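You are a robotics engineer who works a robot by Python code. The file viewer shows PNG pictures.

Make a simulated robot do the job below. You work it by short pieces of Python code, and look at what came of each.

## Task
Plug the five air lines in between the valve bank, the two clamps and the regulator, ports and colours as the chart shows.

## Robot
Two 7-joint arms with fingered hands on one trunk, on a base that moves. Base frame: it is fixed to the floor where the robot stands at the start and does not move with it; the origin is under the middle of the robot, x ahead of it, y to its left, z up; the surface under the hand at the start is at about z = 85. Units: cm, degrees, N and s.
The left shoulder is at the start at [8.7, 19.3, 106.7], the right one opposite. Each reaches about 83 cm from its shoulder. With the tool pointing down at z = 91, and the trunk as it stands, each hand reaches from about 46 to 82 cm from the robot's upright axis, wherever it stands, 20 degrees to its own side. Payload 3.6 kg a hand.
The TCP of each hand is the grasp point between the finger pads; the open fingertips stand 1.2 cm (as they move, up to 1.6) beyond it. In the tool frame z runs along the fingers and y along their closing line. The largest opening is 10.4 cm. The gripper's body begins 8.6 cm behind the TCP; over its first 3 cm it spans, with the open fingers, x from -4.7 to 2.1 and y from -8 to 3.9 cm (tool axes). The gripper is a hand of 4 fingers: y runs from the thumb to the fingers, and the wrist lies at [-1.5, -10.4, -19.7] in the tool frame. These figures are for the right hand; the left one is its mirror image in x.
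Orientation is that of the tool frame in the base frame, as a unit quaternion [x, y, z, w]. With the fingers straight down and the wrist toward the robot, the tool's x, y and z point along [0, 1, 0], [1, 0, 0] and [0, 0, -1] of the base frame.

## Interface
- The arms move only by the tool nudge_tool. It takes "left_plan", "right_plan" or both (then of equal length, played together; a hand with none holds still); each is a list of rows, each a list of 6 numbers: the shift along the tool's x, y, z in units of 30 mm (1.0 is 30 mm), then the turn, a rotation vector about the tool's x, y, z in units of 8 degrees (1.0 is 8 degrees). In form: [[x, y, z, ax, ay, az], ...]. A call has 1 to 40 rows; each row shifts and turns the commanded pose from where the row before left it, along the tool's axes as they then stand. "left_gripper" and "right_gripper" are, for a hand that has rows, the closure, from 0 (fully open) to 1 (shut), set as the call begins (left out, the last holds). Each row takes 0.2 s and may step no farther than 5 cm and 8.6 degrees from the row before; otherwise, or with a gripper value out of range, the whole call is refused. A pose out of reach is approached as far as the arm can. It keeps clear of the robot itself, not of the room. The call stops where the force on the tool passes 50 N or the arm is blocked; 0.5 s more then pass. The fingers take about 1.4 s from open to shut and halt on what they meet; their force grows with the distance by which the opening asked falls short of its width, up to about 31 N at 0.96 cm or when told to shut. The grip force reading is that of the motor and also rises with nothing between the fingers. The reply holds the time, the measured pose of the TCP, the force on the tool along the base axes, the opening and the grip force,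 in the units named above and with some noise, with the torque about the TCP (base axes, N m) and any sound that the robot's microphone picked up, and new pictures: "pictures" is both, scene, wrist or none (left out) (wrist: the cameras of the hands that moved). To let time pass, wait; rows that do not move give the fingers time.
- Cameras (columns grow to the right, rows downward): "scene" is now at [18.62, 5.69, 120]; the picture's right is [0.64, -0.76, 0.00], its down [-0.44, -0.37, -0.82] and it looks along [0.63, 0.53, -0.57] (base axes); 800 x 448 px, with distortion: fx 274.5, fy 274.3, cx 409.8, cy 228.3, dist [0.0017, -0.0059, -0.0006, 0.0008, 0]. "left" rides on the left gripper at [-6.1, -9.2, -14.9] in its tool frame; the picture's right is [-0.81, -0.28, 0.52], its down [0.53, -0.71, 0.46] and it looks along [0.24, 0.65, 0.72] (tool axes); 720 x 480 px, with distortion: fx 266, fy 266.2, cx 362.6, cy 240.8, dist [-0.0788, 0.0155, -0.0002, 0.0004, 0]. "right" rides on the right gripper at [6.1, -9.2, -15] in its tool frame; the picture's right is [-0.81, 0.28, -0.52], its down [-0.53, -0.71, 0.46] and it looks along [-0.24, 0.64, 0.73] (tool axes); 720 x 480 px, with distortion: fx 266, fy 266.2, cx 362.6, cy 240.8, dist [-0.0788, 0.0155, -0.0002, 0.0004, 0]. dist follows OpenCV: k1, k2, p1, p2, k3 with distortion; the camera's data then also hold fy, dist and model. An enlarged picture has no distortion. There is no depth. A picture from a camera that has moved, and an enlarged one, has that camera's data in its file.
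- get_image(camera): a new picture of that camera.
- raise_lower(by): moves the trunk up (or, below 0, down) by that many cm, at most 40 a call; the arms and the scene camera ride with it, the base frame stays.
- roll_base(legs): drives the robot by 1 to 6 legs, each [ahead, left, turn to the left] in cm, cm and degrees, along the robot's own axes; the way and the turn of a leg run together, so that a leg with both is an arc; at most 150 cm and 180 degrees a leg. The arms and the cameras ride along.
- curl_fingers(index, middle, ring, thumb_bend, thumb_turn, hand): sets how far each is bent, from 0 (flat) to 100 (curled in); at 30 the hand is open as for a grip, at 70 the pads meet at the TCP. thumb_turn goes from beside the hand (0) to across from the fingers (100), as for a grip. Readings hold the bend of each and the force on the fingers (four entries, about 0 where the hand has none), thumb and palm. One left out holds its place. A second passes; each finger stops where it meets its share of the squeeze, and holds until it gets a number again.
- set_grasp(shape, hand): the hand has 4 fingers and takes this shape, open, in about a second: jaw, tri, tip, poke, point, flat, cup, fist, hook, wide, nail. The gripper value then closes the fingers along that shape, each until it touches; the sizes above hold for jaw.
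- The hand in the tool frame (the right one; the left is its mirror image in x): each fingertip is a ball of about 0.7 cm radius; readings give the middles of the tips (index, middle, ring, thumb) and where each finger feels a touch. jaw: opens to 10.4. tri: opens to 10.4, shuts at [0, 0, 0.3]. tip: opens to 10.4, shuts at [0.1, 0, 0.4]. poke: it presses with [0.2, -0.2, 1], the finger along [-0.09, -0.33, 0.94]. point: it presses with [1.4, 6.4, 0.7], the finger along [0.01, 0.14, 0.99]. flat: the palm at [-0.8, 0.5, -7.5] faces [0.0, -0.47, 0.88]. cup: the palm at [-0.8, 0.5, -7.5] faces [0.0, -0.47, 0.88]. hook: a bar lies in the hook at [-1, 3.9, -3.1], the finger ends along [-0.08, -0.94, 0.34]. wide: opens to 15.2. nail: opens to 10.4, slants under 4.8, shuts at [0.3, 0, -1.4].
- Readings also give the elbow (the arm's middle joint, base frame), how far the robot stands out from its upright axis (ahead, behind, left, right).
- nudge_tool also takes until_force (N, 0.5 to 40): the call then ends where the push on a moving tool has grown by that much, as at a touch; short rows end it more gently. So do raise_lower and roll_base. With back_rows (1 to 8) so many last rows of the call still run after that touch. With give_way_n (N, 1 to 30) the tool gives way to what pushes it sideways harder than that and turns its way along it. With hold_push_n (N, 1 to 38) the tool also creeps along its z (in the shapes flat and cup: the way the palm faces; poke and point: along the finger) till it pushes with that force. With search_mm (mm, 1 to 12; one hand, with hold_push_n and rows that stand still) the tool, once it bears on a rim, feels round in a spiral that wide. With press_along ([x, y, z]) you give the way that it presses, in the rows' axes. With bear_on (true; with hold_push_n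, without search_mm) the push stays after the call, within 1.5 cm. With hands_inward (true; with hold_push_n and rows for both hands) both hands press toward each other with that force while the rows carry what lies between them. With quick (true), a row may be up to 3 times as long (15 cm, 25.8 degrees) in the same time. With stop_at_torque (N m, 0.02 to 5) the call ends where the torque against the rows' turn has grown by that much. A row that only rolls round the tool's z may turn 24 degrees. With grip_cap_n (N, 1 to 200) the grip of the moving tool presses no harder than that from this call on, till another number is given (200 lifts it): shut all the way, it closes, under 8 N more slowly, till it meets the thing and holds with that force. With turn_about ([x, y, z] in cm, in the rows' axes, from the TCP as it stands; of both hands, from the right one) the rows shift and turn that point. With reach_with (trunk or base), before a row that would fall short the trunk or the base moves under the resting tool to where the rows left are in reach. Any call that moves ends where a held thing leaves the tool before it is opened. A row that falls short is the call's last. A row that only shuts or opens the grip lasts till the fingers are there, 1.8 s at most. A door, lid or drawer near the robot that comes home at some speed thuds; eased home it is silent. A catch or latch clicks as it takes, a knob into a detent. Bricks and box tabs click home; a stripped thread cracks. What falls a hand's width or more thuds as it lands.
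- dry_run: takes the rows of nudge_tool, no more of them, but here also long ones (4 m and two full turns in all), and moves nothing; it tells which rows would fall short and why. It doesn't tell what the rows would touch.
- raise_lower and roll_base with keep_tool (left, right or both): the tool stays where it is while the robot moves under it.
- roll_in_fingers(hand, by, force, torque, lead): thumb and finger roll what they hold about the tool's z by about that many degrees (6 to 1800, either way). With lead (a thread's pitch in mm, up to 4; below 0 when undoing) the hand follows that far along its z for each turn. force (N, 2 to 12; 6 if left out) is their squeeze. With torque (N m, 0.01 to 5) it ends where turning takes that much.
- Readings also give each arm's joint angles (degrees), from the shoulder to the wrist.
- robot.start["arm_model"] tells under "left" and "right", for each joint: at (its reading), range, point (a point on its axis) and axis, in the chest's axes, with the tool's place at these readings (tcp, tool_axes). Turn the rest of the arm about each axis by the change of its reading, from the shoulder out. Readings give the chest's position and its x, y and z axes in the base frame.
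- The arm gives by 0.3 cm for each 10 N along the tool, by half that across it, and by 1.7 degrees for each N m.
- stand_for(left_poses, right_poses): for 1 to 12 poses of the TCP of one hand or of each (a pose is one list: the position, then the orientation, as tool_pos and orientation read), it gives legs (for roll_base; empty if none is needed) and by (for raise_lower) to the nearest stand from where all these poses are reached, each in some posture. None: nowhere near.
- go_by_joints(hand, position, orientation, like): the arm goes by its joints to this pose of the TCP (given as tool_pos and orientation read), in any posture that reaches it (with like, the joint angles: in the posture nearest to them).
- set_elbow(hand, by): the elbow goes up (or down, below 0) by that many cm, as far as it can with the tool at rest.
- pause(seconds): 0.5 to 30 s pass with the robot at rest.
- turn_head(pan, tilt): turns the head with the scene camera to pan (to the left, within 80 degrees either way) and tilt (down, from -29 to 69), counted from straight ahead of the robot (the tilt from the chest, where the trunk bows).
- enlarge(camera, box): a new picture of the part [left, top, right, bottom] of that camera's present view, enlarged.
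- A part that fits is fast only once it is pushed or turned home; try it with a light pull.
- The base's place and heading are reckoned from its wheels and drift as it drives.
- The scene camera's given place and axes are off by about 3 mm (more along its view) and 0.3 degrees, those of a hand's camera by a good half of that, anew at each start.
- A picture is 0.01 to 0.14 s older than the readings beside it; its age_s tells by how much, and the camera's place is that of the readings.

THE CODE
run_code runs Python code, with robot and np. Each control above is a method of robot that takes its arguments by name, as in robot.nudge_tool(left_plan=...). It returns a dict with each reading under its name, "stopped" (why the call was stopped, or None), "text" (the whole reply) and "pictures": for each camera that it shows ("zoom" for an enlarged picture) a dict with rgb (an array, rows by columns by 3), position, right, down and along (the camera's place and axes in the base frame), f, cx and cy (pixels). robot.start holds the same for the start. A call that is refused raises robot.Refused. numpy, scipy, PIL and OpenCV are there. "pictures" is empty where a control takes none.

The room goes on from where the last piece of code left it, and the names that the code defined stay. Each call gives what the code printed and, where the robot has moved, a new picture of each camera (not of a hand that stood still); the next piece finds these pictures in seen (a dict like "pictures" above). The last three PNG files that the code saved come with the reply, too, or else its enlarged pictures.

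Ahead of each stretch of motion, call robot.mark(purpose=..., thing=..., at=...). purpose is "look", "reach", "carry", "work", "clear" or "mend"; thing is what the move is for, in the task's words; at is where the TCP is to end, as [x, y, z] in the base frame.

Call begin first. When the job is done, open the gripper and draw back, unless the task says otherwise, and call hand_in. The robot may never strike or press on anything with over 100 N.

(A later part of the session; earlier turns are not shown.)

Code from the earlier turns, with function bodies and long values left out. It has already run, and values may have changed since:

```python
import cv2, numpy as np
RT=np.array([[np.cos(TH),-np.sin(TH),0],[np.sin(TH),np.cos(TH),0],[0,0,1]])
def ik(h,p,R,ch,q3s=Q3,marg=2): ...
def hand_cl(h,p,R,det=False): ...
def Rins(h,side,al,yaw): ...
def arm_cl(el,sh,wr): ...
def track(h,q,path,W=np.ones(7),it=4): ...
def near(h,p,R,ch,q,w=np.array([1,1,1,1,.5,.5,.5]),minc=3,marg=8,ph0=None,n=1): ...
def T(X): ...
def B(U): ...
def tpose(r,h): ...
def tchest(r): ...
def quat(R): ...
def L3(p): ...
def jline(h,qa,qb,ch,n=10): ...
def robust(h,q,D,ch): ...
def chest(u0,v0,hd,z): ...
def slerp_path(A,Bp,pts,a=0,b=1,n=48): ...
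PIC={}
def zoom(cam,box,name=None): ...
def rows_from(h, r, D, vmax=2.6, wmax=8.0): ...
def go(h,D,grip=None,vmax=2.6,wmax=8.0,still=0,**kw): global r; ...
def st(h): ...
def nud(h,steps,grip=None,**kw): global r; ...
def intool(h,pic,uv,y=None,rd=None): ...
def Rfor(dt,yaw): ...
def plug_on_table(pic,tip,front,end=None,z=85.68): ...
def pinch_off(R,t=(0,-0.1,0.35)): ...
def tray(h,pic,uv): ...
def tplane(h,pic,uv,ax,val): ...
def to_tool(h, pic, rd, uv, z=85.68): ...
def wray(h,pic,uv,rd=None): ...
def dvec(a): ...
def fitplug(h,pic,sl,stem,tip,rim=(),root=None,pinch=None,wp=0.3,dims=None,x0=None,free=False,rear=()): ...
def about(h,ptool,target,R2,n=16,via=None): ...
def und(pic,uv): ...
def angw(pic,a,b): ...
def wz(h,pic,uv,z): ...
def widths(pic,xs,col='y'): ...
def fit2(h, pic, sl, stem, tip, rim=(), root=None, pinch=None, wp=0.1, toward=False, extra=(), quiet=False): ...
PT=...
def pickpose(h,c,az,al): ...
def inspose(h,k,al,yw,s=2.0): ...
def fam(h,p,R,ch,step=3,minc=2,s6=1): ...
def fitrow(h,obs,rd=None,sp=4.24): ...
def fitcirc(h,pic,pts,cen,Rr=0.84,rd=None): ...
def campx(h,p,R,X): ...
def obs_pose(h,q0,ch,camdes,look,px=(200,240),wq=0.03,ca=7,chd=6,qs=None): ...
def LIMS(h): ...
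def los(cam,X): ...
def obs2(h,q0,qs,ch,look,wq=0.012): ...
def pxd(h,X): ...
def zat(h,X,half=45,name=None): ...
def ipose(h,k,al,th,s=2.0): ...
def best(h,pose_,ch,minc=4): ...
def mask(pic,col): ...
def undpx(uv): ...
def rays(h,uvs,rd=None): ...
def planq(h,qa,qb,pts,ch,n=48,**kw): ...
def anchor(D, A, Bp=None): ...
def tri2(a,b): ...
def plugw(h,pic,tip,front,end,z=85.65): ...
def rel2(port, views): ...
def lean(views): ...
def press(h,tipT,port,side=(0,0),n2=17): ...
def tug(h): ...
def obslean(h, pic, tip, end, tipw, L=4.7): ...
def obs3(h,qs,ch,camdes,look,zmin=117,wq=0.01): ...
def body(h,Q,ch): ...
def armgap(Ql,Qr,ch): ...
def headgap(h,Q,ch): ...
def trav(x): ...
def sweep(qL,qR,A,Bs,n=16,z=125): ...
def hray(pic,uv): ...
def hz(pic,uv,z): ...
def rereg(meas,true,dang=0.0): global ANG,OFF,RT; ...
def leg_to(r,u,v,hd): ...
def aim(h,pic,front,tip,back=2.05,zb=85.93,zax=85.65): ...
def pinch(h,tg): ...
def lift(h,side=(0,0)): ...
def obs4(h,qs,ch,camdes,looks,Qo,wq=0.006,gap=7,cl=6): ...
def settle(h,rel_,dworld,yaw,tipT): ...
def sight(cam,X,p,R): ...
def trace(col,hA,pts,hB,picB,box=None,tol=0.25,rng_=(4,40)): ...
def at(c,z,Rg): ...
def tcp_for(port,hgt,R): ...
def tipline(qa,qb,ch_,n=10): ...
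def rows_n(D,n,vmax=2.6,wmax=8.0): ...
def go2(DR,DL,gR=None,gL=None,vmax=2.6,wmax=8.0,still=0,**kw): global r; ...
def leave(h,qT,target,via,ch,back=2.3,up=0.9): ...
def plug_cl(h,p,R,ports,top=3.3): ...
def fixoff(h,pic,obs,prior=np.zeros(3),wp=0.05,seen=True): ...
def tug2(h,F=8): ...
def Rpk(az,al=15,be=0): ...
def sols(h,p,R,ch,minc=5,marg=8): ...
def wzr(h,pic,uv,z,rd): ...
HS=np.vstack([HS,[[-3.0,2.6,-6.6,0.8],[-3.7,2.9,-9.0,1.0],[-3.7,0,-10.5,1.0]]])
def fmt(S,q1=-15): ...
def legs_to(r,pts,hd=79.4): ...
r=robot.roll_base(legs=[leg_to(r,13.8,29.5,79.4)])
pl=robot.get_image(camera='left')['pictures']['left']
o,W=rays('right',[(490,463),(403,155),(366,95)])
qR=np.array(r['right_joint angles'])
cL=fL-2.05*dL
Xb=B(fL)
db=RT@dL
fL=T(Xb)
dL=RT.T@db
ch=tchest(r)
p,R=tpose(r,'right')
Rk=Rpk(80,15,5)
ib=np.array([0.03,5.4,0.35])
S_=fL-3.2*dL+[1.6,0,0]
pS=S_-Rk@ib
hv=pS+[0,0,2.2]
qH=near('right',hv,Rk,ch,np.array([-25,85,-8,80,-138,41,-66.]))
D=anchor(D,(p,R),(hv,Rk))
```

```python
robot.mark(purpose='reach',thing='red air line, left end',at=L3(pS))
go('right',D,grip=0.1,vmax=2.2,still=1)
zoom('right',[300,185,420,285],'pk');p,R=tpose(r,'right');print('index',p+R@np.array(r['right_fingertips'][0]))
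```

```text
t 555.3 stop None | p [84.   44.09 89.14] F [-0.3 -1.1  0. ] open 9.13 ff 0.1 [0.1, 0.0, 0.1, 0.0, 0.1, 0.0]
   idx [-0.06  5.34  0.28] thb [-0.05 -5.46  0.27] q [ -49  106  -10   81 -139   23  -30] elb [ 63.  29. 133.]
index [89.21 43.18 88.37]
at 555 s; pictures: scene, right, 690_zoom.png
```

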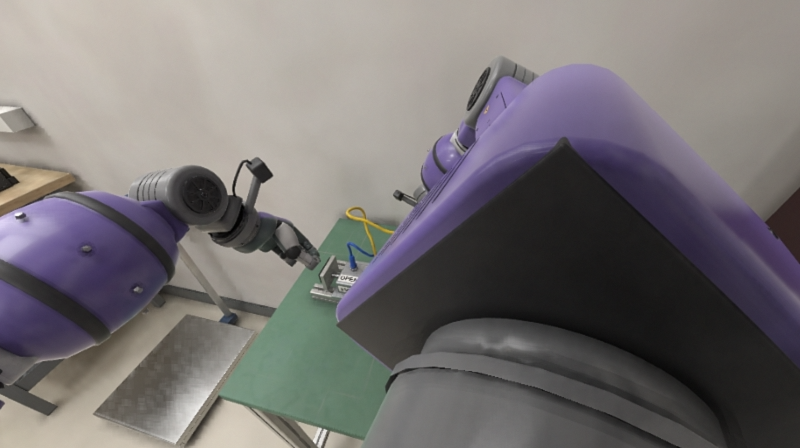

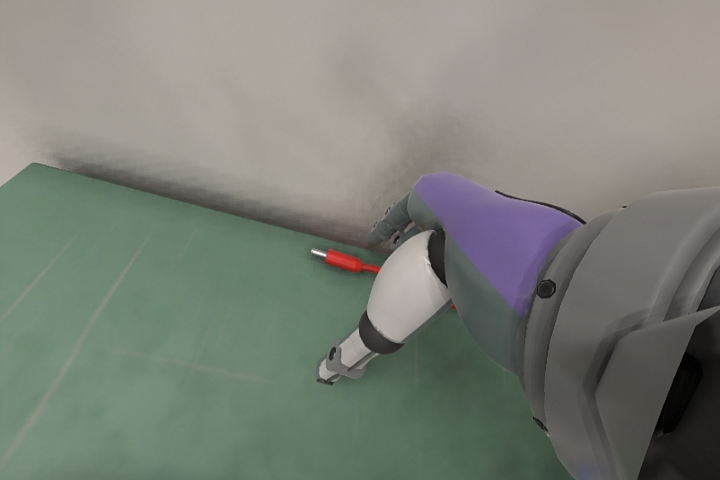

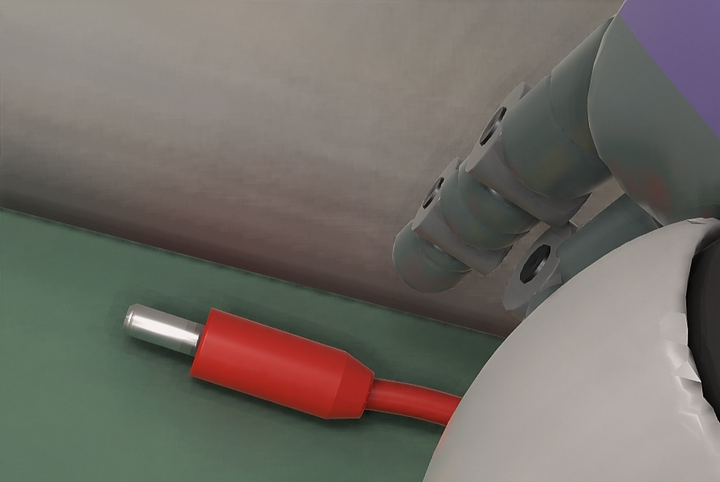

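```python
fL,dL,azL=plugw('right',PIC['pk'],(127,319),(201,343),(370,392));bl=wz('right',PIC['pk'],(428,256),88.37);print('ball',bl)
e_=fL-3.25*dL;du=float(np.clip(e_[0]+1.45-bl[0],-0.3,0.5));dv_=float(np.clip(e_[1]+0.1-bl[1],-0.6,0.6));print(du,dv_)
nud('right',[[du*0.6,dv_*0.6,-0.8],[du*0.4,dv_*0.4,-1.0],[-0.1,0,-0.5],[-0.7,0,0],[-1.1,0,0],[-1.1,0,0],[-1.0,0,0],[-0.5,0,0],[0,0,0]])
zoom('right',[290,185,440,305],'pk')
```

```text
tip [88.13 48.13 85.65] front [88.02 46.75 85.65] end [87.9  43.54 85.65] az 87.2 len 1.39 4.60
ball [89.27 43.43 88.37]
0.048047465322667904 0.17653965120727833
t 557.3 stop None | p [79.49 44.47 86.82] F [-0.2 -0.2  1.2] open 9.13 ff 0.0 [0.1, 0.0, 0.0, 0.0, 0.1, 0.1]
   idx [-0.06  5.34  0.28] thb [-0.05 -5.46  0.27] q [ -53  100    0   89 -148   33  -27] elb [ 63.  26. 131.]
at 557 s; pictures: scene, right, 693_zoom.png
```

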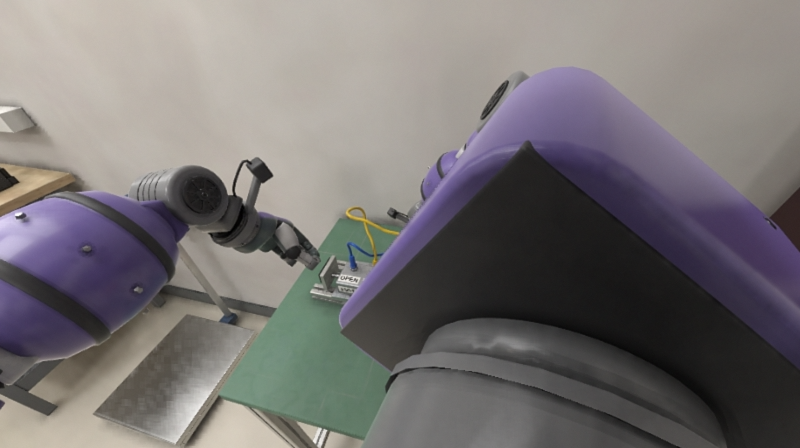

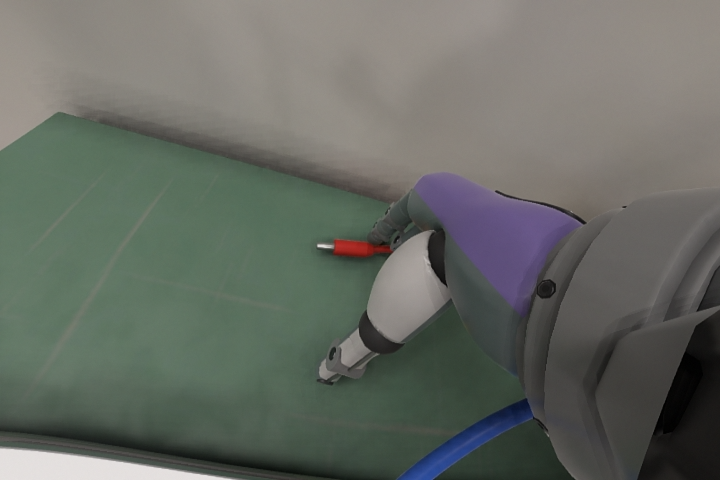

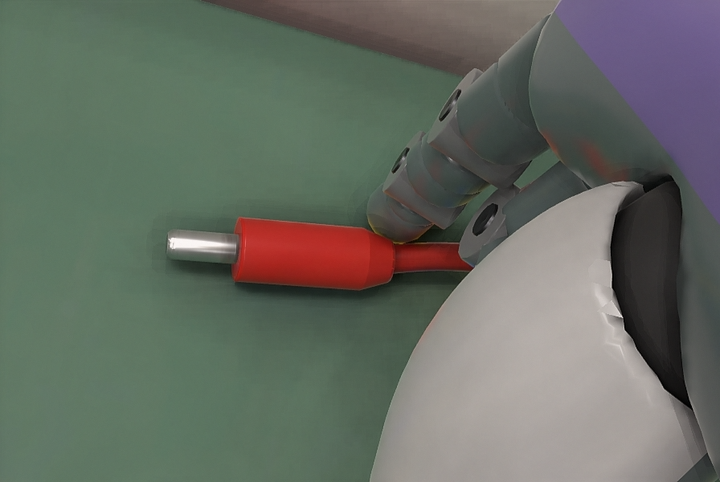

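```python
tg=aim('right',PIC['pk'],(238,250),(170,245),zb=85.95);p,R=tpose(r,'right');cR=tg+R@np.array([0.28,-0.08,-1.45]);qR=np.array(r['right_joint angles'])
for az in(86,92,98):
  for be in(2,6):
    Rp=Rpk(az,15,be);pk=cR-Rp@np.array([0.28,-0.08,-1.45]);hv=pk+[0,0,1.7]
    D=slerp_path(R,Rp,[p,(p+hv)/2+[0,0,1.0],hv],n=16);print(az,be);robust('right',qR,D+[(pk,Rp)],ch)
```

```text
front [83.03 46.67 85.65] az 102.2 len 1.33 TCP [83.43 44.78 84.48] shift [ 3.94  0.31 -2.34]
86 2
  end [ -65  106    2   80 -158   23  -15] [ 63.  29. 131.] min arm 11.5 hand 2.5 maxerr [1.9 0.2]
  end [ -65  107    0   80 -162   23  -10] [ 63.  30. 131.] min arm 11.2 hand 2.3 maxerr [1.8 0.3]
  end [ -66  107    2   79 -159   23  -13] [ 63.  30. 131.] min arm 11.4 hand 2.4 maxerr [1.8 0.2]
86 6
  end [ -65  109   -2   78 -158   17  -11] [ 63.  30. 131.] min arm 11.7 hand 2.0 maxerr [1.7 1.2]
  end [ -65  106    2   78 -153   18  -20] [ 63.  29. 131.] min arm 11.7 hand 1.9 maxerr [1.7 0.9]
  end [  60   53  -54   81 -132   62 -109] [ 58.  39. 120.] min arm 3.5 hand 2.3 maxerr [44.8 44. ]
92 2
  end [ -64   98    9   80 -158   22  -30] [ 63.  26. 130.] min arm 11.6 hand 2.7 maxerr [2.2 0.2]
  end [ -66  101    8   79 -162   21  -24] [ 63.  27. 130.] min arm 11.3 hand 2.4 maxerr [1.9 0.1]
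  end [ -66  100    8   79 -161   21  -25] [ 63.  26. 130.] min arm 11.3 hand 2.4 maxerr [1.9 0.1]
92 6
  end [ -65  101    7   76 -150   16  -34] [ 63.  27. 130.] min arm 11.7 hand 2.2 maxerr [1.9 0.1]
  end [ -65  101    7   76 -150   16  -34] [ 63.  27. 130.] min arm 11.7 hand 2.2 maxerr [1.9 0.1]
  end [ -65  102    5   76 -153   15  -29] [ 63.  27. 130.] min arm 11.7 hand 2.1 maxerr [1.8 0.1]
98 2
  end [ -64   96   10   78 -163   18  -33] [ 63.  24. 130.] min arm 11.7 hand 2.7 maxerr [2.2 0.2]
  end [ -64   96   10   78 -164   18  -33] [ 63.  25. 130.] min arm 11.7 hand 2.7 maxerr [2.2 0.2]
  end [ -66   96   13   78 -161   18  -36] [ 63.  24. 129.] min arm 11.7 hand 2.8 maxerr [2.2 0.2]
98 6
  end [ -66   99    9   75 -155   11  -36] [ 63.  26. 130.] min arm 11.7 hand 2.2 maxerr [1.9 0.1]
  end [ -66  100    8   75 -156   11  -35] [ 63.  26. 130.] min arm 11.7 hand 2.2 maxerr [1.9 0.1]
  end [ -66   99    9   75 -154   12  -37] [ 63.  26. 130.] min arm 11.7 hand 2.2 maxerr [1.9 0.1]
at 557 s; pictures: none, as the robot has not moved
```

```python
Rp=Rpk(94,15,4);pk=cR-Rp@np.array([0.28,-0.08,-1.45]);hv=pk+[0,0,1.7]
for nm,(a,b) in(('now',(p,R)),('hover',(hv,Rp)),('pick',(pk,Rp))):
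    Q,sh,wr=ik('right',a,b,ch,np.arange(-60,40,5.),0);cl=arm_cl(Q[:,7:],sh,wr);m=(Q[:,5]>0)&(Q[:,4]<0)
    print(nm);print(np.round(np.c_[Q[m],cl[m]]).astype(int))
print(robot.dry_run(right_plan=rows_from('right',r,slerp_path(R,Rp,[p,(p+hv)/2+[0,0,1.0],hv],n=16)+[(pk,Rp)]))['text'][:300])
```

```text
now
[[ -58  113  -10   89 -156   26   -3   63   32  133   12]
 [ -55  106   -5   89 -151   30  -17   63   29  132   12]
 [ -54  101    0   89 -148   33  -26   63   26  131   12]
 [ -55   97    5   89 -147   35  -32   63   25  130   11]
 [ -58   95   10   89 -146   36  -35   63   24  130   11]
 [ -61   94   15   89 -146   37  -37   63   23  129   11]
 [ -65   93   20   89 -146   37  -39   63   23  129   11]
 [  18   89  -60   89 -145   39  -43   63   22  128   11]
 [  14   89  -55   89 -145   39  -44   63   22  128   11]
 [   9   89  -50   89 -145   40  -44   63   22  128   11]
 [   4   88  -45   89 -145   40  -44   63   22  128   11]
 [  -1   88  -40   89 -145   40  -44   63   22  128   11]
 [  -6   88  -35   89 -145   40  -45   63   22  128   11]
 [ -10   88  -30   89 -145   40  -45   63   21  128   11]
 [ -15   88  -25   89 -145   40  -46   63   21  128   11]
 [ -19   87  -20   89 -145   41  -46   63   21  127   11]
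 [ -23   86  -15   89 -145   41  -47   63   21  127   10]
 [ -27   85  -10   89 -145   42  -49   62   20  127   10]
 [ -30   83   -5   89 -146   43  -52   62   20  126    9]
 [ -31   79    0   89 -146   45  -57   62   19  125    8]
 [ -30   74    5   89 -147   49  -63   61   17  123    7]
 [ -27   67   10   89 -149   53  -71   59   16  120    4]
 [ -23   60   15   89 -152   57  -80   58   15  117    1]
 [ -19   52   20   89 -155   60  -88   56   15  114   -2]
 [ -15   45   25   89 -159   64  -97   53   16  111   -5]
 [ -10   39   30   89 -163   66 -105   51   17  108   -6]]
hover
[[  18   86  -60   75 -141   23  -63   63   22  127   10]
 [  14   86  -55   75 -141   23  -64   63   22  127   10]
 [   9   86  -50   75 -141   23  -65   63   22  127   10]
 [   5   85  -45   75 -140   23  -66   63   22  126   10]
 [   0   85  -40   75 -140   24  -67   63   22  126   10]
 [  -4   84  -35   75 -140   24  -68   62   21  126   10]
 [  -8   84  -30   75 -139   25  -70   62   21  126    9]
 [ -11   83  -25   75 -139   25  -71   62   21  125    9]
 [ -15   82  -20   75 -138   26  -74   62   20  125    9]
 [ -18   81  -15   75 -138   27  -76   62   20  125    8]
 [ -20   79  -10   75 -138   29  -80   62   19  124    8]
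 [ -22   76   -5   75 -138   31  -84   61   19  123    7]
 [ -22   73    0   75 -138   33  -89   61   18  122    6]
 [ -22   69    5   75 -138   36  -94   60   17  120    4]
 [ -20   64   10   75 -139   39 -100   59   17  118    3]
 [ -18   59   15   75 -141   43 -107   58   17  116    1]
 [ -15   54   20   75 -144   46 -114   56   17  114   -2]
 [ -11   49   25   75 -147   50 -120   55   17  112   -4]
 [  -8   44   30   75 -150   53 -127   53   18  110   -6]
 [  -4   39   35   75 -153   56 -133   52   20  108   -6]]
pick
[[  18   83  -60   72 -142   22  -63   63   22  125    9]
 [  14   83  -55   72 -142   22  -65   62   22  125    9]
 [  10   82  -50   72 -142   23  -66   62   22  125    9]
 [   6   82  -45   72 -141   23  -68   62   22  125    8]
 [   2   81  -40   72 -141   24  -69   62   22  124    8]
 [  -2   81  -35   72 -140   24  -71   62   21  124    8]
 [  -5   80  -30   72 -140   25  -73   62   21  124    8]
 [  -8   79  -25   72 -139   26  -76   62   21  123    7]
 [ -11   77  -20   72 -139   27  -79   61   20  123    7]
 [ -13   75  -15   72 -139   28  -82   61   20  122    6]
 [ -15   73  -10   72 -139   30  -86   61   19  121    6]
 [ -16   70   -5   72 -139   32  -90   60   19  120    5]
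 [ -17   67    0   72 -139   34  -95   60   18  119    3]
 [ -16   64    5   72 -140   37 -100   59   18  117    2]
 [ -15   59   10   72 -142   40 -106   58   17  116    0]
 [ -13   55   15   72 -143   43 -111   57   17  114   -1]
 [ -11   51   20   72 -146   45 -117   55   18  112   -3]
 [  -8   46   25   72 -148   48 -123   54   18  110   -5]
 [  -5   42   30   72 -151   51 -129   53   19  109   -6]
 [  -2   38   35   72 -155   53 -135   52   21  107   -6]]
right hand would fall short: row 4, 5 (row 4: joint 1, 5 at its end (1 is at the shoulder); short by 0.8 cm and 0.0 degrees; another posture of the arm reaches the last pose; with reach_with the robot looks for a place from which the rows are in reach)
right fingertips at the last pose, as now bent
at 557 s; pictures: scene
```

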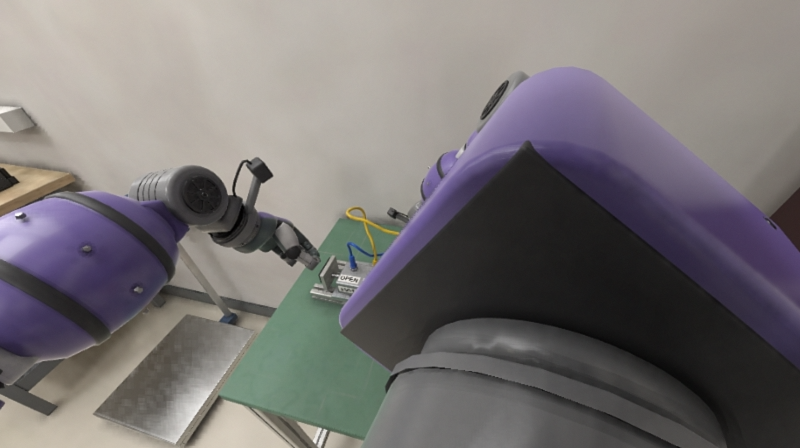

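```python
p1=p+[1.2,0.1,2.0];q1=track('right',qR,[(p+(p1-p)*f,R,ch) for f in(.5,1)])[-1,:7]
hv=pk+[0,0,2.6];qH=near('right',hv,Rp,ch,np.array([-10,84,-27,76,-139,25,-70.]),w=np.array([2,1,1,1,.5,.5,.5]));jline('right',q1,qH,ch)
robust('right',qH,[(hv,Rp),((hv+pk)/2,Rp),(pk,Rp)],ch)
```

```text
0.0 [80.7 44.6 88.8] [ -41  102  -11   89 -143   31  -31] [ 63.  26. 133.] arm 12.7 hand 4.8
0.1 [81.4 44.3 89. ] [ -38  100  -13   88 -143   31  -35] [ 63.  25. 132.] arm 13.1 hand 5.0
0.2 [82.  44.1 89.1] [ -35   98  -15   86 -142   30  -38] [ 63.  24. 132.] arm 13.4 hand 4.7
0.3 [82.5 43.9 89.1] [ -32   97  -16   85 -142   29  -42] [ 63.  24. 132.] arm 13.3 hand 4.2
0.4 [82.8 43.8 89. ] [ -29   95  -18   84 -142   29  -46] [ 63.  23. 131.] arm 13.0 hand 3.7
0.5 [83.1 43.7 88.8] [ -26   94  -20   83 -141   28  -49] [ 63.  23. 130.] arm 12.7 hand 3.4
0.6 [83.4 43.7 88.6] [ -23   92  -22   82 -141   27  -53] [ 63.  22. 130.] arm 12.3 hand 3.2
0.7 [83.5 43.8 88.3] [ -20   91  -23   80 -140   27  -57] [ 63.  22. 129.] arm 11.8 hand 3.0
0.8 [83.6 44.  87.9] [ -17   89  -25   79 -140   26  -60] [ 63.  22. 128.] arm 11.3 hand 3.0
0.9 [83.5 44.3 87.5] [ -14   88  -27   78 -139   25  -64] [ 63.  21. 128.] arm 10.7 hand 3.0
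1.0 [83.5 44.8 87.1] [ -10   86  -28   77 -139   24  -68] [ 63.  21. 127.] arm 10.2 hand 3.0
  end [  -6   79  -28   72 -140   25  -74] [ 62.  21. 124.] min arm 7.6 hand 0.5 maxerr [0. 0.]
  end [  -8   79  -26   72 -140   26  -75] [ 62.  21. 123.] min arm 7.5 hand 0.5 maxerr [0. 0.]
  end [  -3   80  -33   72 -140   25  -72] [ 62.  21. 124.] min arm 7.9 hand 0.5 maxerr [0. 0.]
at 557 s; pictures: none, as the robot has not moved
```

```python
robot.mark(purpose='reach',thing='red air line, left end',at=L3(pk))
nud('right',[[0.5,0,0.8],[0.5,0.05,0.8],[0.2,0.05,0.4]],grip=0.8)
r=robot.go_by_joints(hand='right',position=L3(hv),orientation=quat(Rp),like=[float(a) for a in qH]);st('right')
zoom('right',[290,215,440,315],'pk')
```

```text
t 558.4 stop None | p [80.82 44.4  88.73] F [-1.   0.1  0.9] open 3.55 ff 2.0 [0.1, 0.0, 0.1, 0.0, 0.0, 0.0]
   idx [ 0.19  2.18 -1.39] thb [ 0.25 -2.38 -1.45] q [ -41  102  -12   89 -144   31  -29] elb [ 63.  26. 133.]
t 560.0 stop None | p [83.35 44.76 87.12] F [-0.1  0.5 -0.5] open 2.13 ff 0.0 [0.0, 0.0, 0.0, 0.1, 0.0, 0.1]
   idx [ 0.34  1.82 -1.4 ] thb [ 0.23 -1.82 -1.47] q [ -22   87  -17   78 -140   24  -66] elb [ 63.  21. 127.]
at 560 s; pictures: scene, right, 699_zoom.png
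```

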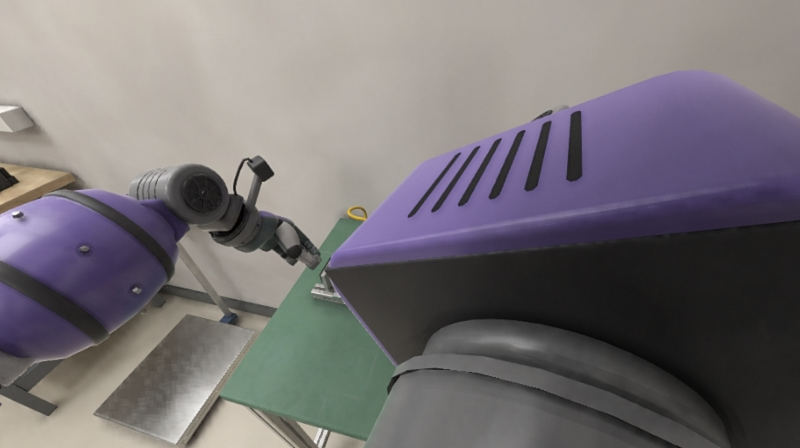

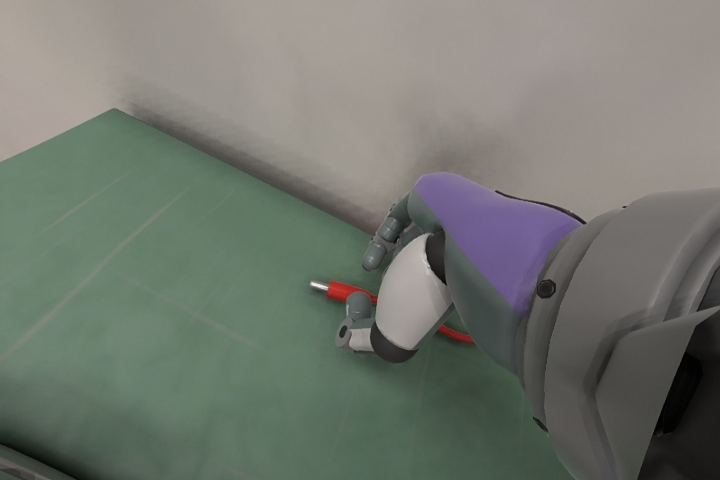

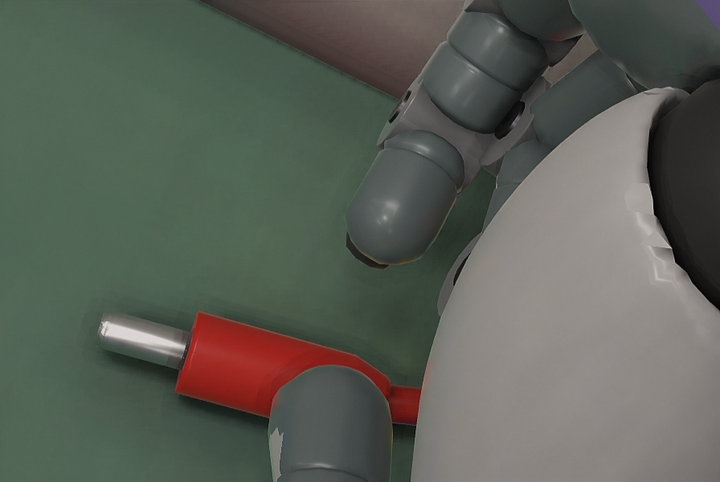

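```python
tg=aim('right',PIC['pk'],(187,353),(102,331),zb=85.91)
p,R=tpose(r,'right');robust('right',np.array(r['right_joint angles']),[(p,R),((p+tg)/2,R),(tg,R)],ch)
assert np.linalg.norm((tg-p)[:2])<0.9
pinch('right',tg);zoom('right',[290,230,410,330],'hold')
```

```text
front [83.1  46.66 85.65] az 102.9 len 1.33 TCP [83.53 44.77 84.44] shift [ 0.18  0.01 -2.68]
  end [ -12   76  -18   72 -139   28  -80] [ 61.  20. 122.] min arm 6.7 hand 0.5 maxerr [0. 0.]
  end [ -14   74  -13   72 -139   29  -83] [ 61.  19. 122.] min arm 6.2 hand 0.5 maxerr [0. 0.]
  end [  -7   79  -27   72 -140   25  -74] [ 62.  21. 123.] min arm 7.5 hand 0.5 maxerr [0. 0.]
t 561.0 stop None | p [83.53 44.76 84.53] F [ 0.9 -1.1  0.2] open 2.12 ff 0.2 [0.8, 0.0, 0.0, 0.0, 0.1, 0.0]
   idx [ 0.34  1.82 -1.4 ] thb [ 0.23 -1.82 -1.47] q [ -13   78  -19   73 -140   27  -77] elb [ 62.  20. 123.]
t 563.1 stop None | p [83.54 44.77 84.53] F [-0.1  1.   1.7] open 0.74 ff 7.8 [6.9, 0.0, 0.0, 0.0, 6.8, 0.0]
   idx [ 0.43  0.96 -1.37] thb [ 0.23 -1.34 -1.62] q [ -13   78  -19   73 -140   27  -77] elb [ 62.  20. 123.]
[[0.33, 0.49, -1.19], None, None, [0.37, -0.78, -1.23]]
at 563 s; pictures: scene, right, 703_zoom.png
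```

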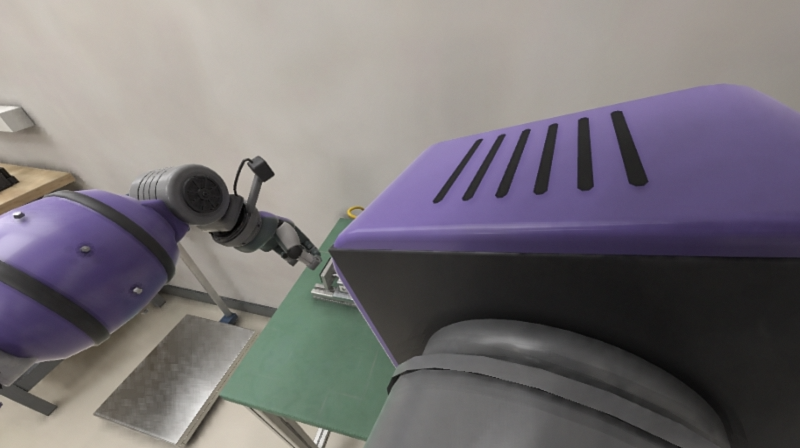

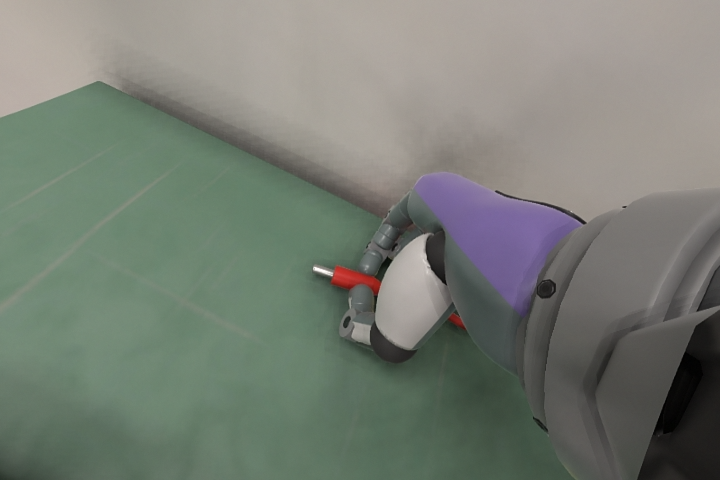

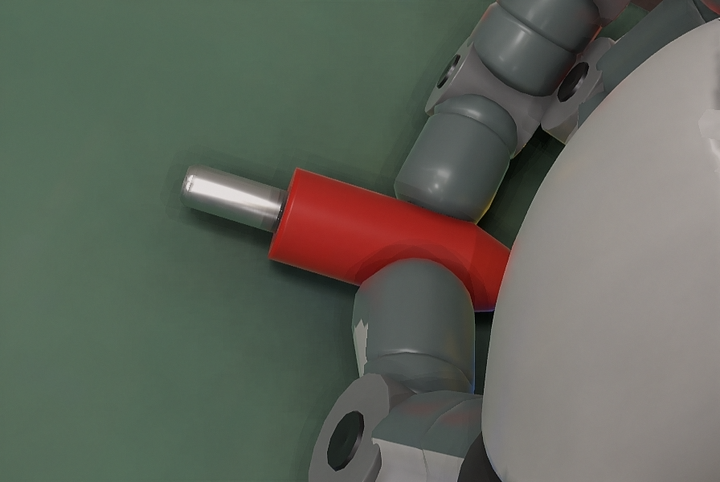

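```python
robot.mark(purpose='carry',thing='red air line, left end to bank port P',at=L3(PT['P']+[-1,0,5]))
lift('right',(-0.8,2.0));zoom('right',[290,230,410,330],'hold')
```

```text
t 564.8 stop None | p [82.82 46.62 87.84] F [-0.8  0.5 -0.3] open 0.55 ff 20.1 [18.5, 0.1, 0.1, 0.1, 17.2, 0.1]
   idx [ 0.36  0.92 -1.46] thb [ 0.31 -1.16 -1.5 ] q [ -17   85  -17   80 -138   29  -71] elb [ 63.  21. 126.]
[[0.18, 0.55, -1.2], None, None, [0.31, -0.8, -1.2]]
at 565 s; pictures: scene, right, 706_zoom.png
```

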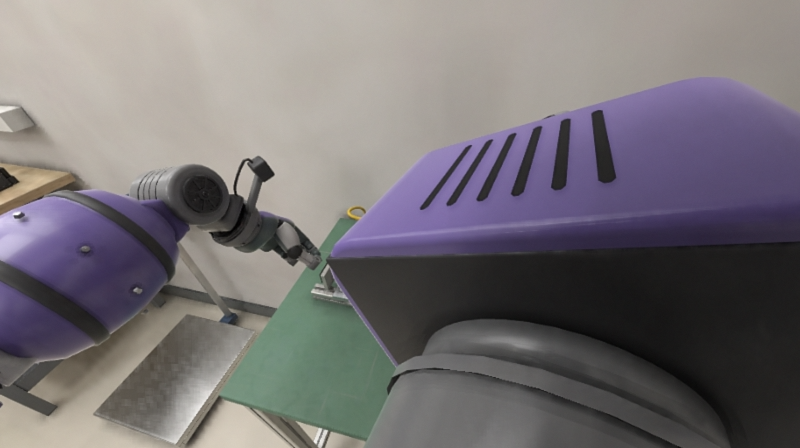

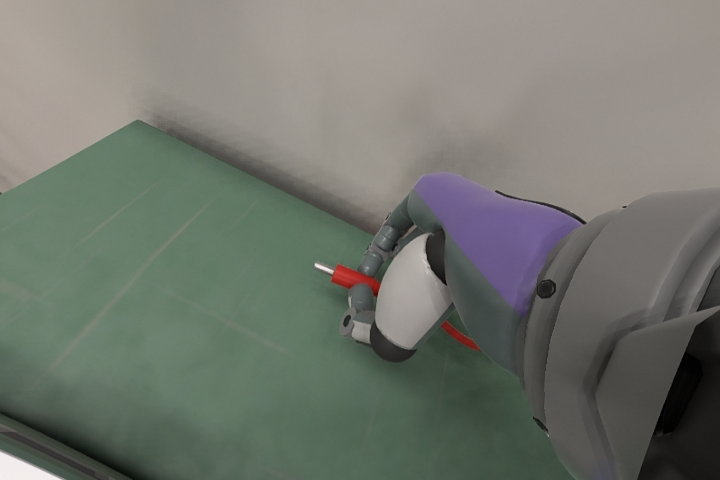

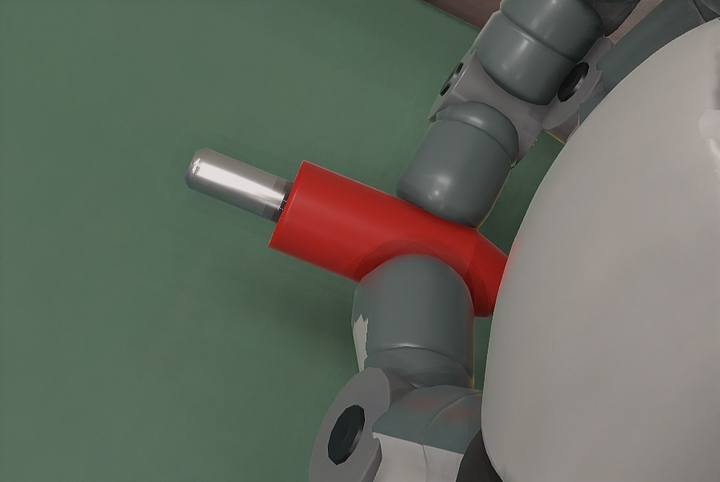

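```python
OBS=np.array([[74.8,80.2,-12.6,-3.0,80,94.8],[57.1,68.1,14.8,37,80,91.4],[64.8,68.2,20.3,35.5,80,93.6],[55,69.1,-13,66,80,88.4],[58,64.7,-7,4.6,80,92.8],[58,64.7,46.6,58.2,80,92.8]])
def rod_sim(X0,ends,EI=4000.,mu=0.6,mp=14.,h=2.0,its=30,rec=False):
    # X0: nodes from the held taper end to the free plug's tip; ends: list of (taper end point, exit direction)
    X=X0.copy();n=len(X);m=np.full(n,h);m[-3:]=mp/3
    D2=np.zeros((n-2,n))
    for i in range(n-2): D2[i,i:i+3]=np.array([1,-2,1])*(4 if i==n-3 else 1)
    Kb=np.kron(D2.T@D2*EI/h**3,np.eye(3));ks=2e5;kc=3e3;out=[];Nf=m*(X[:,2]<85.4)
    for P,dd in ends:
        Xp=X.copy();X[0]=P-dd*h;X[1]=P
        for it in range(its):
            H=Kb.copy();g=(Kb@X.ravel()).reshape(n,3);g[:,2]+=m
            E=np.diff(X,axis=0);L=np.linalg.norm(E,axis=1);t=E/L[:,None];f=ks*(L-h)
            g[1:]+=f[:,None]*t;g[:-1]-=f[:,None]*t
            for i in range(1,n-1):
                K=ks*np.outer(t[i],t[i])+max(min(f[i],300),0)/h*(np.eye(3)-np.outer(t[i],t[i]));a=slice(3*i,3*i+3);b=slice(3*i+3,3*i+6);H[a,a]+=K;H[b,b]+=K;H[a,b]-=K;H[b,a]-=K
            dg=np.full((n,3),0.6);pen=np.where((X[:,1]<73)&(X[:,1]>-21.4),85.3-X[:,2],-1);on=pen>0;g[on,2]-=kc*pen[on];dg[pen>-0.01,2]+=kc
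            Nf=0.6*Nf+0.4*np.where(on,kc*pen,0)
            pw=X[:,0]-91.7;g[pw>0,0]+=kc*pw[pw>0];dg[pw>0,0]+=kc
            for b in OBS:
                Dd=np.c_[X[:,0]-b[0],b[1]-X[:,0],X[:,1]-b[2],b[3]-X[:,1],b[5]-X[:,2]]+0.3;ins=np.where(Dd.min(1)>0)[0]
                for i in ins:
                    k=Dd[i].argmin();ax=[0,0,1,1,2][k];sg=[1,-1,1,-1,-1][k];g[i,ax]+=sg*kc*Dd[i,k];dg[i,ax]+=kc
            dx=(X-Xp)[:,:2];wf=mu*Nf/np.maximum(np.linalg.norm(dx,axis=1),0.02 if it>3 else 0.3);g[:,:2]+=wf[:,None]*dx;dg[:,:2]+=wf[:,None]
            H+=np.diag(dg.ravel());s=np.linalg.solve(H[6:,6:],-g.ravel()[6:]).reshape(-1,3);X[2:]+=s*min(1,1.0/max(np.abs(s).max(),1e-9))
        out.append(X.copy())
    return out
def resamp(P,h=2.0,n=33):
    P=np.array(P,float);s=np.r_[0,np.cumsum(np.linalg.norm(np.diff(P,axis=0),axis=1))];ss=np.arange(n)*h
    ex=P[-1]+(P[-1]-P[-2])/np.linalg.norm(P[-1]-P[-2])*10;P=np.vstack([P,ex]);s=np.r_[s,s[-1]+10];return np.array([np.interp(ss,s,P[:,i]) for i in range(3)]).T
def ends_from(way,step=0.7):
    out=[]
    for (a,da),(b,db) in zip(way[:-1],way[1:]):
        a,b,da,db=[np.array(x,float) for x in(a,b,da,db)];da/=np.linalg.norm(da);db/=np.linalg.norm(db);k=int(max(np.linalg.norm(b-a)/step,np.degrees(np.arccos(np.clip(da@db,-1,1)))/4))+1
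        for f in np.linspace(0,1,k+1)[1:]: x=da+(db-da)*f;out.append((a+(b-a)*f,x/np.linalg.norm(x)))
    return out
def rep(X):
    e=X[-1]-X[-3];return 'R pinch %s az %.0f'%(np.round(X[-1]-3.2*e/4,1),np.degrees(np.arctan2(e[1],e[0])))
import time
# calibration: the second blue line's carry to port 2 (observed: pinch point (85.8,-3.5), az -22)
XB=resamp([[83,66.3,85.3],[83,64.3,85.3],[82,55,85.3],[81.5,40,85.3],[82.5,20,85.3],[83.5,4.5,85.3]],n=32)
wayB=[([83,64.3,85.6],[0,-1,0]),([82.3,62.5,89],[0,-1,0]),([80.5,52,96],[0,-1,0.3]),([74,40,101],[-0.2,-0.7,0.7]),([65,31.5,101],[0,-0.2,1]),([61.6,30,96],[0,0,1])]
for EI in(2000,4000,7000):
    t0=time.time();o=rod_sim(XB,ends_from(wayB),EI=EI);print(EI,rep(o[-1]),np.round(o[-1][1::4]).astype(int).tolist(),'%.1fs'%(time.time()-t0))
```

```text
2000 R pinch [90.4 -4.4 85.3] az -66 [[62, 30, 96], [62, 24, 101], [64, 17, 98], [67, 14, 92], [73, 11, 87], [80, 8, 85], [86, 3, 85], [90, -4, 85]] 2.8s
4000 R pinch [87.1 -7.5 85.3] az -33 [[62, 30, 96], [62, 25, 102], [63, 17, 102], [65, 11, 98], [68, 6, 92], [73, 2, 88], [80, -3, 86], [86, -7, 85]] 2.7s
7000 R pinch [85.5 -9.2 87.1] az -56 [[62, 30, 96], [63, 27, 103], [67, 21, 106], [71, 14, 105], [74, 8, 101], [78, 2, 97], [81, -3, 92], [85, -9, 87]] 2.7s
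at 565 s; pictures: none, as the robot has not moved
```

```python
XR=resamp([[82.6,47.3,89],[82.9,45.3,89],[84,38,87],[85.4,30,85.3],[85.8,24,85.3],[87,16,85.3],[88.5,8,85.3],[88.9,0,85.3],[87.8,-10.5,85.3],[87.6,-15.5,85.3]],n=32)
def trial(V,U,mode,EIs=(2500,3800)):
    w=[([82.9,45.3,89],[0.1,-1,0]),([U,V,92],[0,-1,0])]
    if mode==0: w+=[([80,V-22,101],[-0.4,-0.6,0.7]),([78,25,103],[-0.3,0,1]),([68,17,101],[0,0,1]),([61.5,17.3,96],[0,0,1])]
    if mode==1: w+=[([80,V-18,108],[-0.7,-0.5,0.3]),([80,35,114],[-1,0,0.3]),([76,18,108],[-0.6,0,1]),([67,17,101],[0,0,1]),([61.5,17.3,96],[0,0,1])]
    if mode==2: w+=[([82,V-20,95],[-0.5,-0.8,0.1]),([82,30,97],[-1,0,0.4]),([76,17,101],[-0.5,0,1]),([67,17,100],[0,0,1]),([61.5,17.3,96],[0,0,1])]
    for EI in EIs:
        e0=ends_from(w[:2]);o=rod_sim(XR,e0+ends_from(w[1:]),EI=EI,its=20);print(V,U,mode,EI,'| after drag',rep(o[len(e0)-1]),'| end',rep(o[-1]),np.round(o[-1][5::5]).astype(int).tolist())
for V in(66,76,86):
    for mode in(0,1,2): trial(V,78,mode)
```

```text
66 78 0 2500 | after drag R pinch [86.1 10.7 85.3] az -81 | end R pinch [89.9  3.3 85.3] az -61 [[65, 22, 101], [71, 28, 98], [77, 27, 91], [82, 20, 86], [86, 11, 85], [90, 2, 85]]
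66 78 0 3800 | after drag R pinch [86.  10.6 85.3] az -80 | end R pinch [88.5  1.5 85.3] az 19 [[61, 13, 102], [60, 3, 101], [64, -3, 95], [71, -4, 88], [80, -1, 85], [90, 2, 85]]
66 78 1 2500 | after drag R pinch [86.1 10.7 85.3] az -81 | end R pinch [88.9  8.5 85.3] az -53 [[63, 22, 101], [67, 30, 98], [73, 31, 90], [79, 24, 86], [84, 16, 85], [90, 8, 85]]
66 78 1 3800 | after drag R pinch [86.  10.6 85.3] az -80 | end R pinch [87.2  8.1 85.3] az -82 [[64, 21, 102], [71, 28, 101], [77, 31, 94], [83, 26, 88], [86, 17, 85], [87, 7, 85]]
66 78 2 2500 | after drag R pinch [86.1 10.7 85.3] az -81 | end R pinch [90.4 -2.1 85.3] az -71 [[66, 21, 101], [74, 25, 98], [81, 23, 91], [85, 16, 86], [88, 6, 85], [91, -3, 85]]
66 78 2 3800 | after drag R pinch [86.  10.6 85.3] az -80 | end R pinch [84.9 -2.6 85.3] az -104 [[66, 20, 102], [75, 23, 101], [82, 22, 95], [87, 15, 88], [87, 6, 85], [85, -4, 85]]
76 78 0 2500 | after drag R pinch [85.  20.5 85.3] az -82 | end R pinch [90.2 12.3 85.3] az -62 [[63, 23, 101], [67, 31, 98], [74, 33, 91], [80, 28, 86], [86, 20, 85], [91, 11, 85]]
76 78 0 3800 | after drag R pinch [84.9 20.4 85.3] az -82 | end R pinch [86.7 11.5 85.3] az -73 [[63, 22, 102], [68, 30, 101], [74, 33, 94], [80, 29, 88], [84, 20, 85], [87, 10, 85]]
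76 78 1 2500 | after drag R pinch [85.  20.5 85.3] az -82 | end R pinch [89.4 18.8 85.3] az -45 [[62, 22, 102], [64, 32, 100], [69, 35, 92], [76, 32, 87], [83, 25, 85], [90, 18, 85]]
76 78 1 3800 | after drag R pinch [84.9 20.4 85.3] az -82 | end R pinch [88.2 16.8 85.3] az -59 [[62, 22, 102], [66, 31, 101], [71, 35, 94], [78, 32, 88], [84, 24, 85], [89, 16, 85]]
76 78 2 2500 | after drag R pinch [85.  20.5 85.3] az -82 | end R pinch [90.2  5.8 85.3] az -64 [[64, 22, 101], [70, 29, 98], [77, 29, 91], [82, 23, 86], [86, 14, 85], [91, 5, 85]]
76 78 2 3800 | after drag R pinch [84.9 20.4 85.3] az -82 | end R pinch [85.7 -2.  85.3] az -102 [[66, 20, 102], [75, 23, 101], [82, 22, 95], [87, 16, 88], [87, 7, 85], [85, -3, 85]]
86 78 0 2500 | after drag R pinch [84.  30.4 85.3] az -83 | end R pinch [90.1 22.4 85.3] az -59 [[62, 23, 101], [64, 32, 98], [69, 37, 92], [77, 36, 86], [85, 30, 85], [91, 21, 85]]
86 78 0 3800 | after drag R pinch [83.9 30.3 85.3] az -83 | end R pinch [88.8 19.7 85.3] az -52 [[62, 22, 102], [65, 31, 101], [70, 36, 94], [77, 34, 88], [83, 27, 85], [90, 19, 85]]
86 78 1 2500 | after drag R pinch [84.  30.4 85.3] az -83 | end R pinch [89.  29.3 85.3] az -32 [[61, 22, 101], [60, 32, 99], [64, 38, 92], [73, 38, 87], [81, 34, 85], [90, 29, 85]]
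86 78 1 3800 | after drag R pinch [83.9 30.3 85.3] az -83 | end R pinch [88.3 27.8 85.3] az -34 [[61, 22, 102], [61, 32, 101], [65, 38, 94], [73, 37, 88], [81, 33, 85], [89, 27, 85]]
86 78 2 2500 | after drag R pinch [84.  30.4 85.3] az -83 | end R pinch [90.  11.6 85.3] az -58 [[63, 23, 101], [67, 31, 98], [73, 33, 91], [80, 27, 86], [85, 19, 85], [91, 11, 85]]
86 78 2 3800 | after drag R pinch [83.9 30.3 85.3] az -83 | end R pinch [86.  -1.7 85.3] az -101 [[66, 20, 102], [75, 23, 101], [82, 23, 95], [87, 16, 88], [87, 7, 85], [86, -3, 85]]
at 565 s; pictures: none, as the robot has not moved
```

```python
def trial2(V,U,mode,EIs=(2500,3800)):
    w=[([82.9,45.3,89],[0.1,-1,0]),([U,V,92],[0,-1,0])]
    if mode==0: w+=[([79,V-25,104],[-0.3,-0.7,0.6]),([79,25,110],[-0.3,0,1]),([78.3,0,105],[0,0,1]),([78.3,-4.6,99.6],[0,0,1])]
    if mode==1: w+=[([83,V-22,98],[-0.7,-0.6,0.2]),([84,30,100],[-1,0,0.2]),([82,8,103],[-0.5,0.3,1]),([78.3,-3,104],[0,0,1]),([78.3,-4.6,99.6],[0,0,1])]
    if mode==2: w+=[([80,V-18,112],[-0.3,-1,0]),([80,35,122],[-0.7,-0.5,0]),([79,10,115],[-0.6,0,1]),([78.3,-3,105],[0,0,1]),([78.3,-4.6,99.6],[0,0,1])]
    for EI in EIs:
        e0=ends_from(w[:2]);o=rod_sim(XR,e0+ends_from(w[1:]),EI=EI,its=20);print(V,U,mode,EI,'| end',rep(o[-1]),np.round(o[-1][5::5]).astype(int).tolist())
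for V in(76,88):
    for mode in(0,1,2): trial2(V,76,mode)
```

```text
76 76 0 2500 | end R pinch [89.2 12.5 85.3] az -40 [[74, -1, 105], [68, 7, 102], [67, 13, 95], [72, 18, 88], [82, 17, 85], [90, 12, 85]]
76 76 0 3800 | end R pinch [88.4  9.7 85.3] az -15 [[74, -2, 105], [67, 5, 104], [65, 10, 96], [71, 13, 88], [80, 12, 85], [90, 9, 85]]
76 76 1 2500 | end R pinch [89.2 12.4 85.3] az -39 [[74, -1, 105], [68, 7, 102], [67, 13, 95], [72, 17, 88], [82, 17, 85], [90, 12, 85]]
76 76 1 3800 | end R pinch [89.3  8.7 85.3] az -41 [[75, -1, 106], [70, 7, 105], [69, 14, 98], [74, 17, 90], [82, 14, 86], [90, 8, 85]]
76 76 2 2500 | end R pinch [88.5 19.  85.3] az 13 [[73, -2, 105], [66, 3, 101], [65, 8, 93], [71, 13, 87], [80, 17, 85], [90, 19, 85]]
76 76 2 3800 | end R pinch [88.3 14.9 85.3] az -2 [[74, -2, 105], [67, 5, 104], [65, 10, 96], [70, 14, 89], [80, 15, 85], [90, 15, 85]]
88 76 0 2500 | end R pinch [88.5 25.6 85.3] az 12 [[74, -1, 105], [68, 6, 102], [67, 13, 95], [72, 19, 88], [80, 23, 85], [90, 26, 85]]
88 76 0 3800 | end R pinch [88.5 21.4 85.3] az 3 [[75, -1, 105], [68, 6, 104], [67, 13, 96], [71, 18, 89], [80, 21, 86], [90, 21, 85]]
88 76 1 2500 | end R pinch [88.4 27.9 85.3] az 19 [[74, -1, 104], [69, 6, 100], [68, 13, 93], [72, 19, 87], [80, 25, 85], [90, 28, 85]]
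88 76 1 3800 | end R pinch [88.6 15.3 85.3] az -10 [[74, -1, 105], [68, 5, 104], [66, 12, 97], [71, 16, 89], [80, 16, 86], [90, 15, 85]]
88 76 2 2500 | end R pinch [88.4 31.5 85.3] az 33 [[75, 0, 104], [70, 7, 100], [69, 14, 93], [74, 20, 87], [81, 27, 85], [89, 32, 85]]
88 76 2 3800 | end R pinch [88.4 27.5 85.3] az 19 [[75, -1, 105], [70, 7, 103], [68, 14, 96], [72, 20, 89], [80, 24, 86], [90, 28, 85]]
at 565 s; pictures: none, as the robot has not moved
```

```python
def trial3(V,U,Z,Uc):
    w=[([82.9,45.3,89],[0.1,-1,0]),([U,V,92],[0,-1,0]),([Uc,V-18,Z-8],[0,-0.7,0.7]),([Uc,42,Z],[0,0,1]),([Uc,12,Z],[0,0,1]),([78.3,-3,105],[0,0,1]),([78.3,-4.6,99.6],[0,0,1])];out=[]
    for EI,mu in((2500,.6),(4000,.6),(3200,.35),(3200,.9)):
        o=rod_sim(XR,ends_from(w,step=1.0),EI=EI,mu=mu,its=16);out.append(rep(o[-1])[8:])
    print(V,U,Z,Uc,out)
for V,Z,Uc in((84,110,80),(84,118,80),(84,126,80),(84,118,84),(74,126,80)): trial3(V,77,Z,Uc)
PT['REG']=np.array([78.2,-4.6,96.4])
for th in(50,70,90,110):
  R=Rins('right',1,15,th-90);g=PT['REG']+[0,0,1.6]-R@np.array([0.3,-0.05,-0.95]);print(th,'hand %.1f'%hand_cl('right',g,R),np.round(g+R@HS[0,:3]),np.round(g+R@HS[3,:3]))
  for cz in(131.3,125):
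    out=[]
    for sv in(8,14,20,26,34):
        S=sols('right',g,R,chest(13.6,sv,79.4,cz),minc=3.5,marg=5);out.append('s%d:'%sv+fmt(S[S[:,5]>0],-20))
    print('   ',cz,' '.join(out))
```

```text
84 77 110 80 ['[88.5 20.3 85.3] az 5', '[88.2 11.2 85.3] az -6', '[86.7  8.3 85.3] az -9', '[88.5 23.2 85.3] az 9']
84 77 118 80 ['[87.  22.3 85.3] az 13', '[88.4 15.6 85.3] az 101', '[84.7 16.5 85.3] az -10', '[90.2 20.7 85.3] az 95']
84 77 126 80 ['[82.2 22.1 85.3] az 25', '[86.3 18.6 85.3] az 105', '[86.2 18.2 85.3] az 106', '[85.8 20.6 85.3] az 107']
84 77 118 84 ['[85.9 20.9 85.3] az 16', '[83.7 17.9 85.3] az 7', '[82.  11.  85.3] az -12', '[85.8 22.7 85.3] az 13']
74 77 126 80 ['[83.7 12.9 85.3] az 3', '[87.6  9.2 85.3] az 105', '[87.3  9.  85.3] az 106', '[86.8 11.  85.3] az 107']
50 hand 1.8 [81. 14. 96.] [ 82.  16. 105.]
    131.3 s8:6[28, 78, -68, 51, -117, 110, -117] s14:22[-19, 77, -16, 55, -126, 109, -119] s20:33[-21, 86, -40, 56, -105, 92, -115] s26:38[-20, 87, -56, 54, -95, 80, -116] s34:42[-19, 83, -72, 45, -85, 67, -121]
    125 s8:15[-20, 103, -32, 70, -90, 95, -111] s14:13[-17, 105, -48, 72, -84, 83, -111] s20:13[-23, 105, -56, 71, -78, 71, -114] s26:16[-18, 101, -68, 67, -77, 64, -116] s34:22[-18, 94, -80, 57, -70, 53, -123]
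70 hand 1.8 [74. 14. 96.] [ 75.  16. 105.]
    131.3 s8:21[-21, 84, -20, 77, -130, 108, -110] s14:22[-22, 94, -40, 80, -116, 91, -102] s20:20[-18, 97, -56, 81, -112, 79, -98] s26:21[-22, 97, -64, 79, -111, 68, -96] s34:24[-19, 93, -80, 72, -110, 55, -93]
    125 s8:11[-14, 112, -44, 91, -101, 83, -99] s14:12[-23, 116, -52, 93, -97, 67, -95] s20:13[-17, 112, -64, 92, -103, 61, -93] s26:14[-19, 109, -72, 89, -105, 52, -90] s34:18[-18, 101, -84, 81, -108, 41, -87]
90 hand 1.7 [68. 11. 96.] [ 68.  13. 105.]
    131.3 s8:22[-18, 95, -40, 95, -133, 96, -97] s14:19[-19, 100, -52, 97, -131, 85, -89] s20:20[-18, 100, -64, 97, -134, 76, -82] s26:21[-21, 99, -72, 94, -137, 68, -76] s34:23[-22, 94, -84, 87, -142, 58, -66]
    125 s8:10[-21, 120, -48, 108, -119, 74, -82] s14:12[-17, 117, -60, 109, -126, 69, -77] s20:14[-20, 114, -68, 107, -133, 61, -69] s26:16[-21, 110, -76, 103, -140, 56, -61] s34:19[-20, 101, -88, 94, -149, 49, -52]
110 hand 1.5 [63.  7. 96.] [ 62.   8. 105.]
    131.3 s8:20[-22, 100, -48, 108, -150, 92, -87] s14:16[-22, 101, -60, 108, -153, 86, -77] s20:9[-20, 100, -72, 106, -158, 81, -69] s26:0 s34:0
    125 s8:13[-19, 119, -56, 120, -146, 79, -69] s14:9[-23, 117, -64, 119, -153, 75, -59] s20:2[-45, 115, -60, 115, -158, 70, -41] s26:0 s34:0
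at 565 s; pictures: none, as the robot has not moved
```

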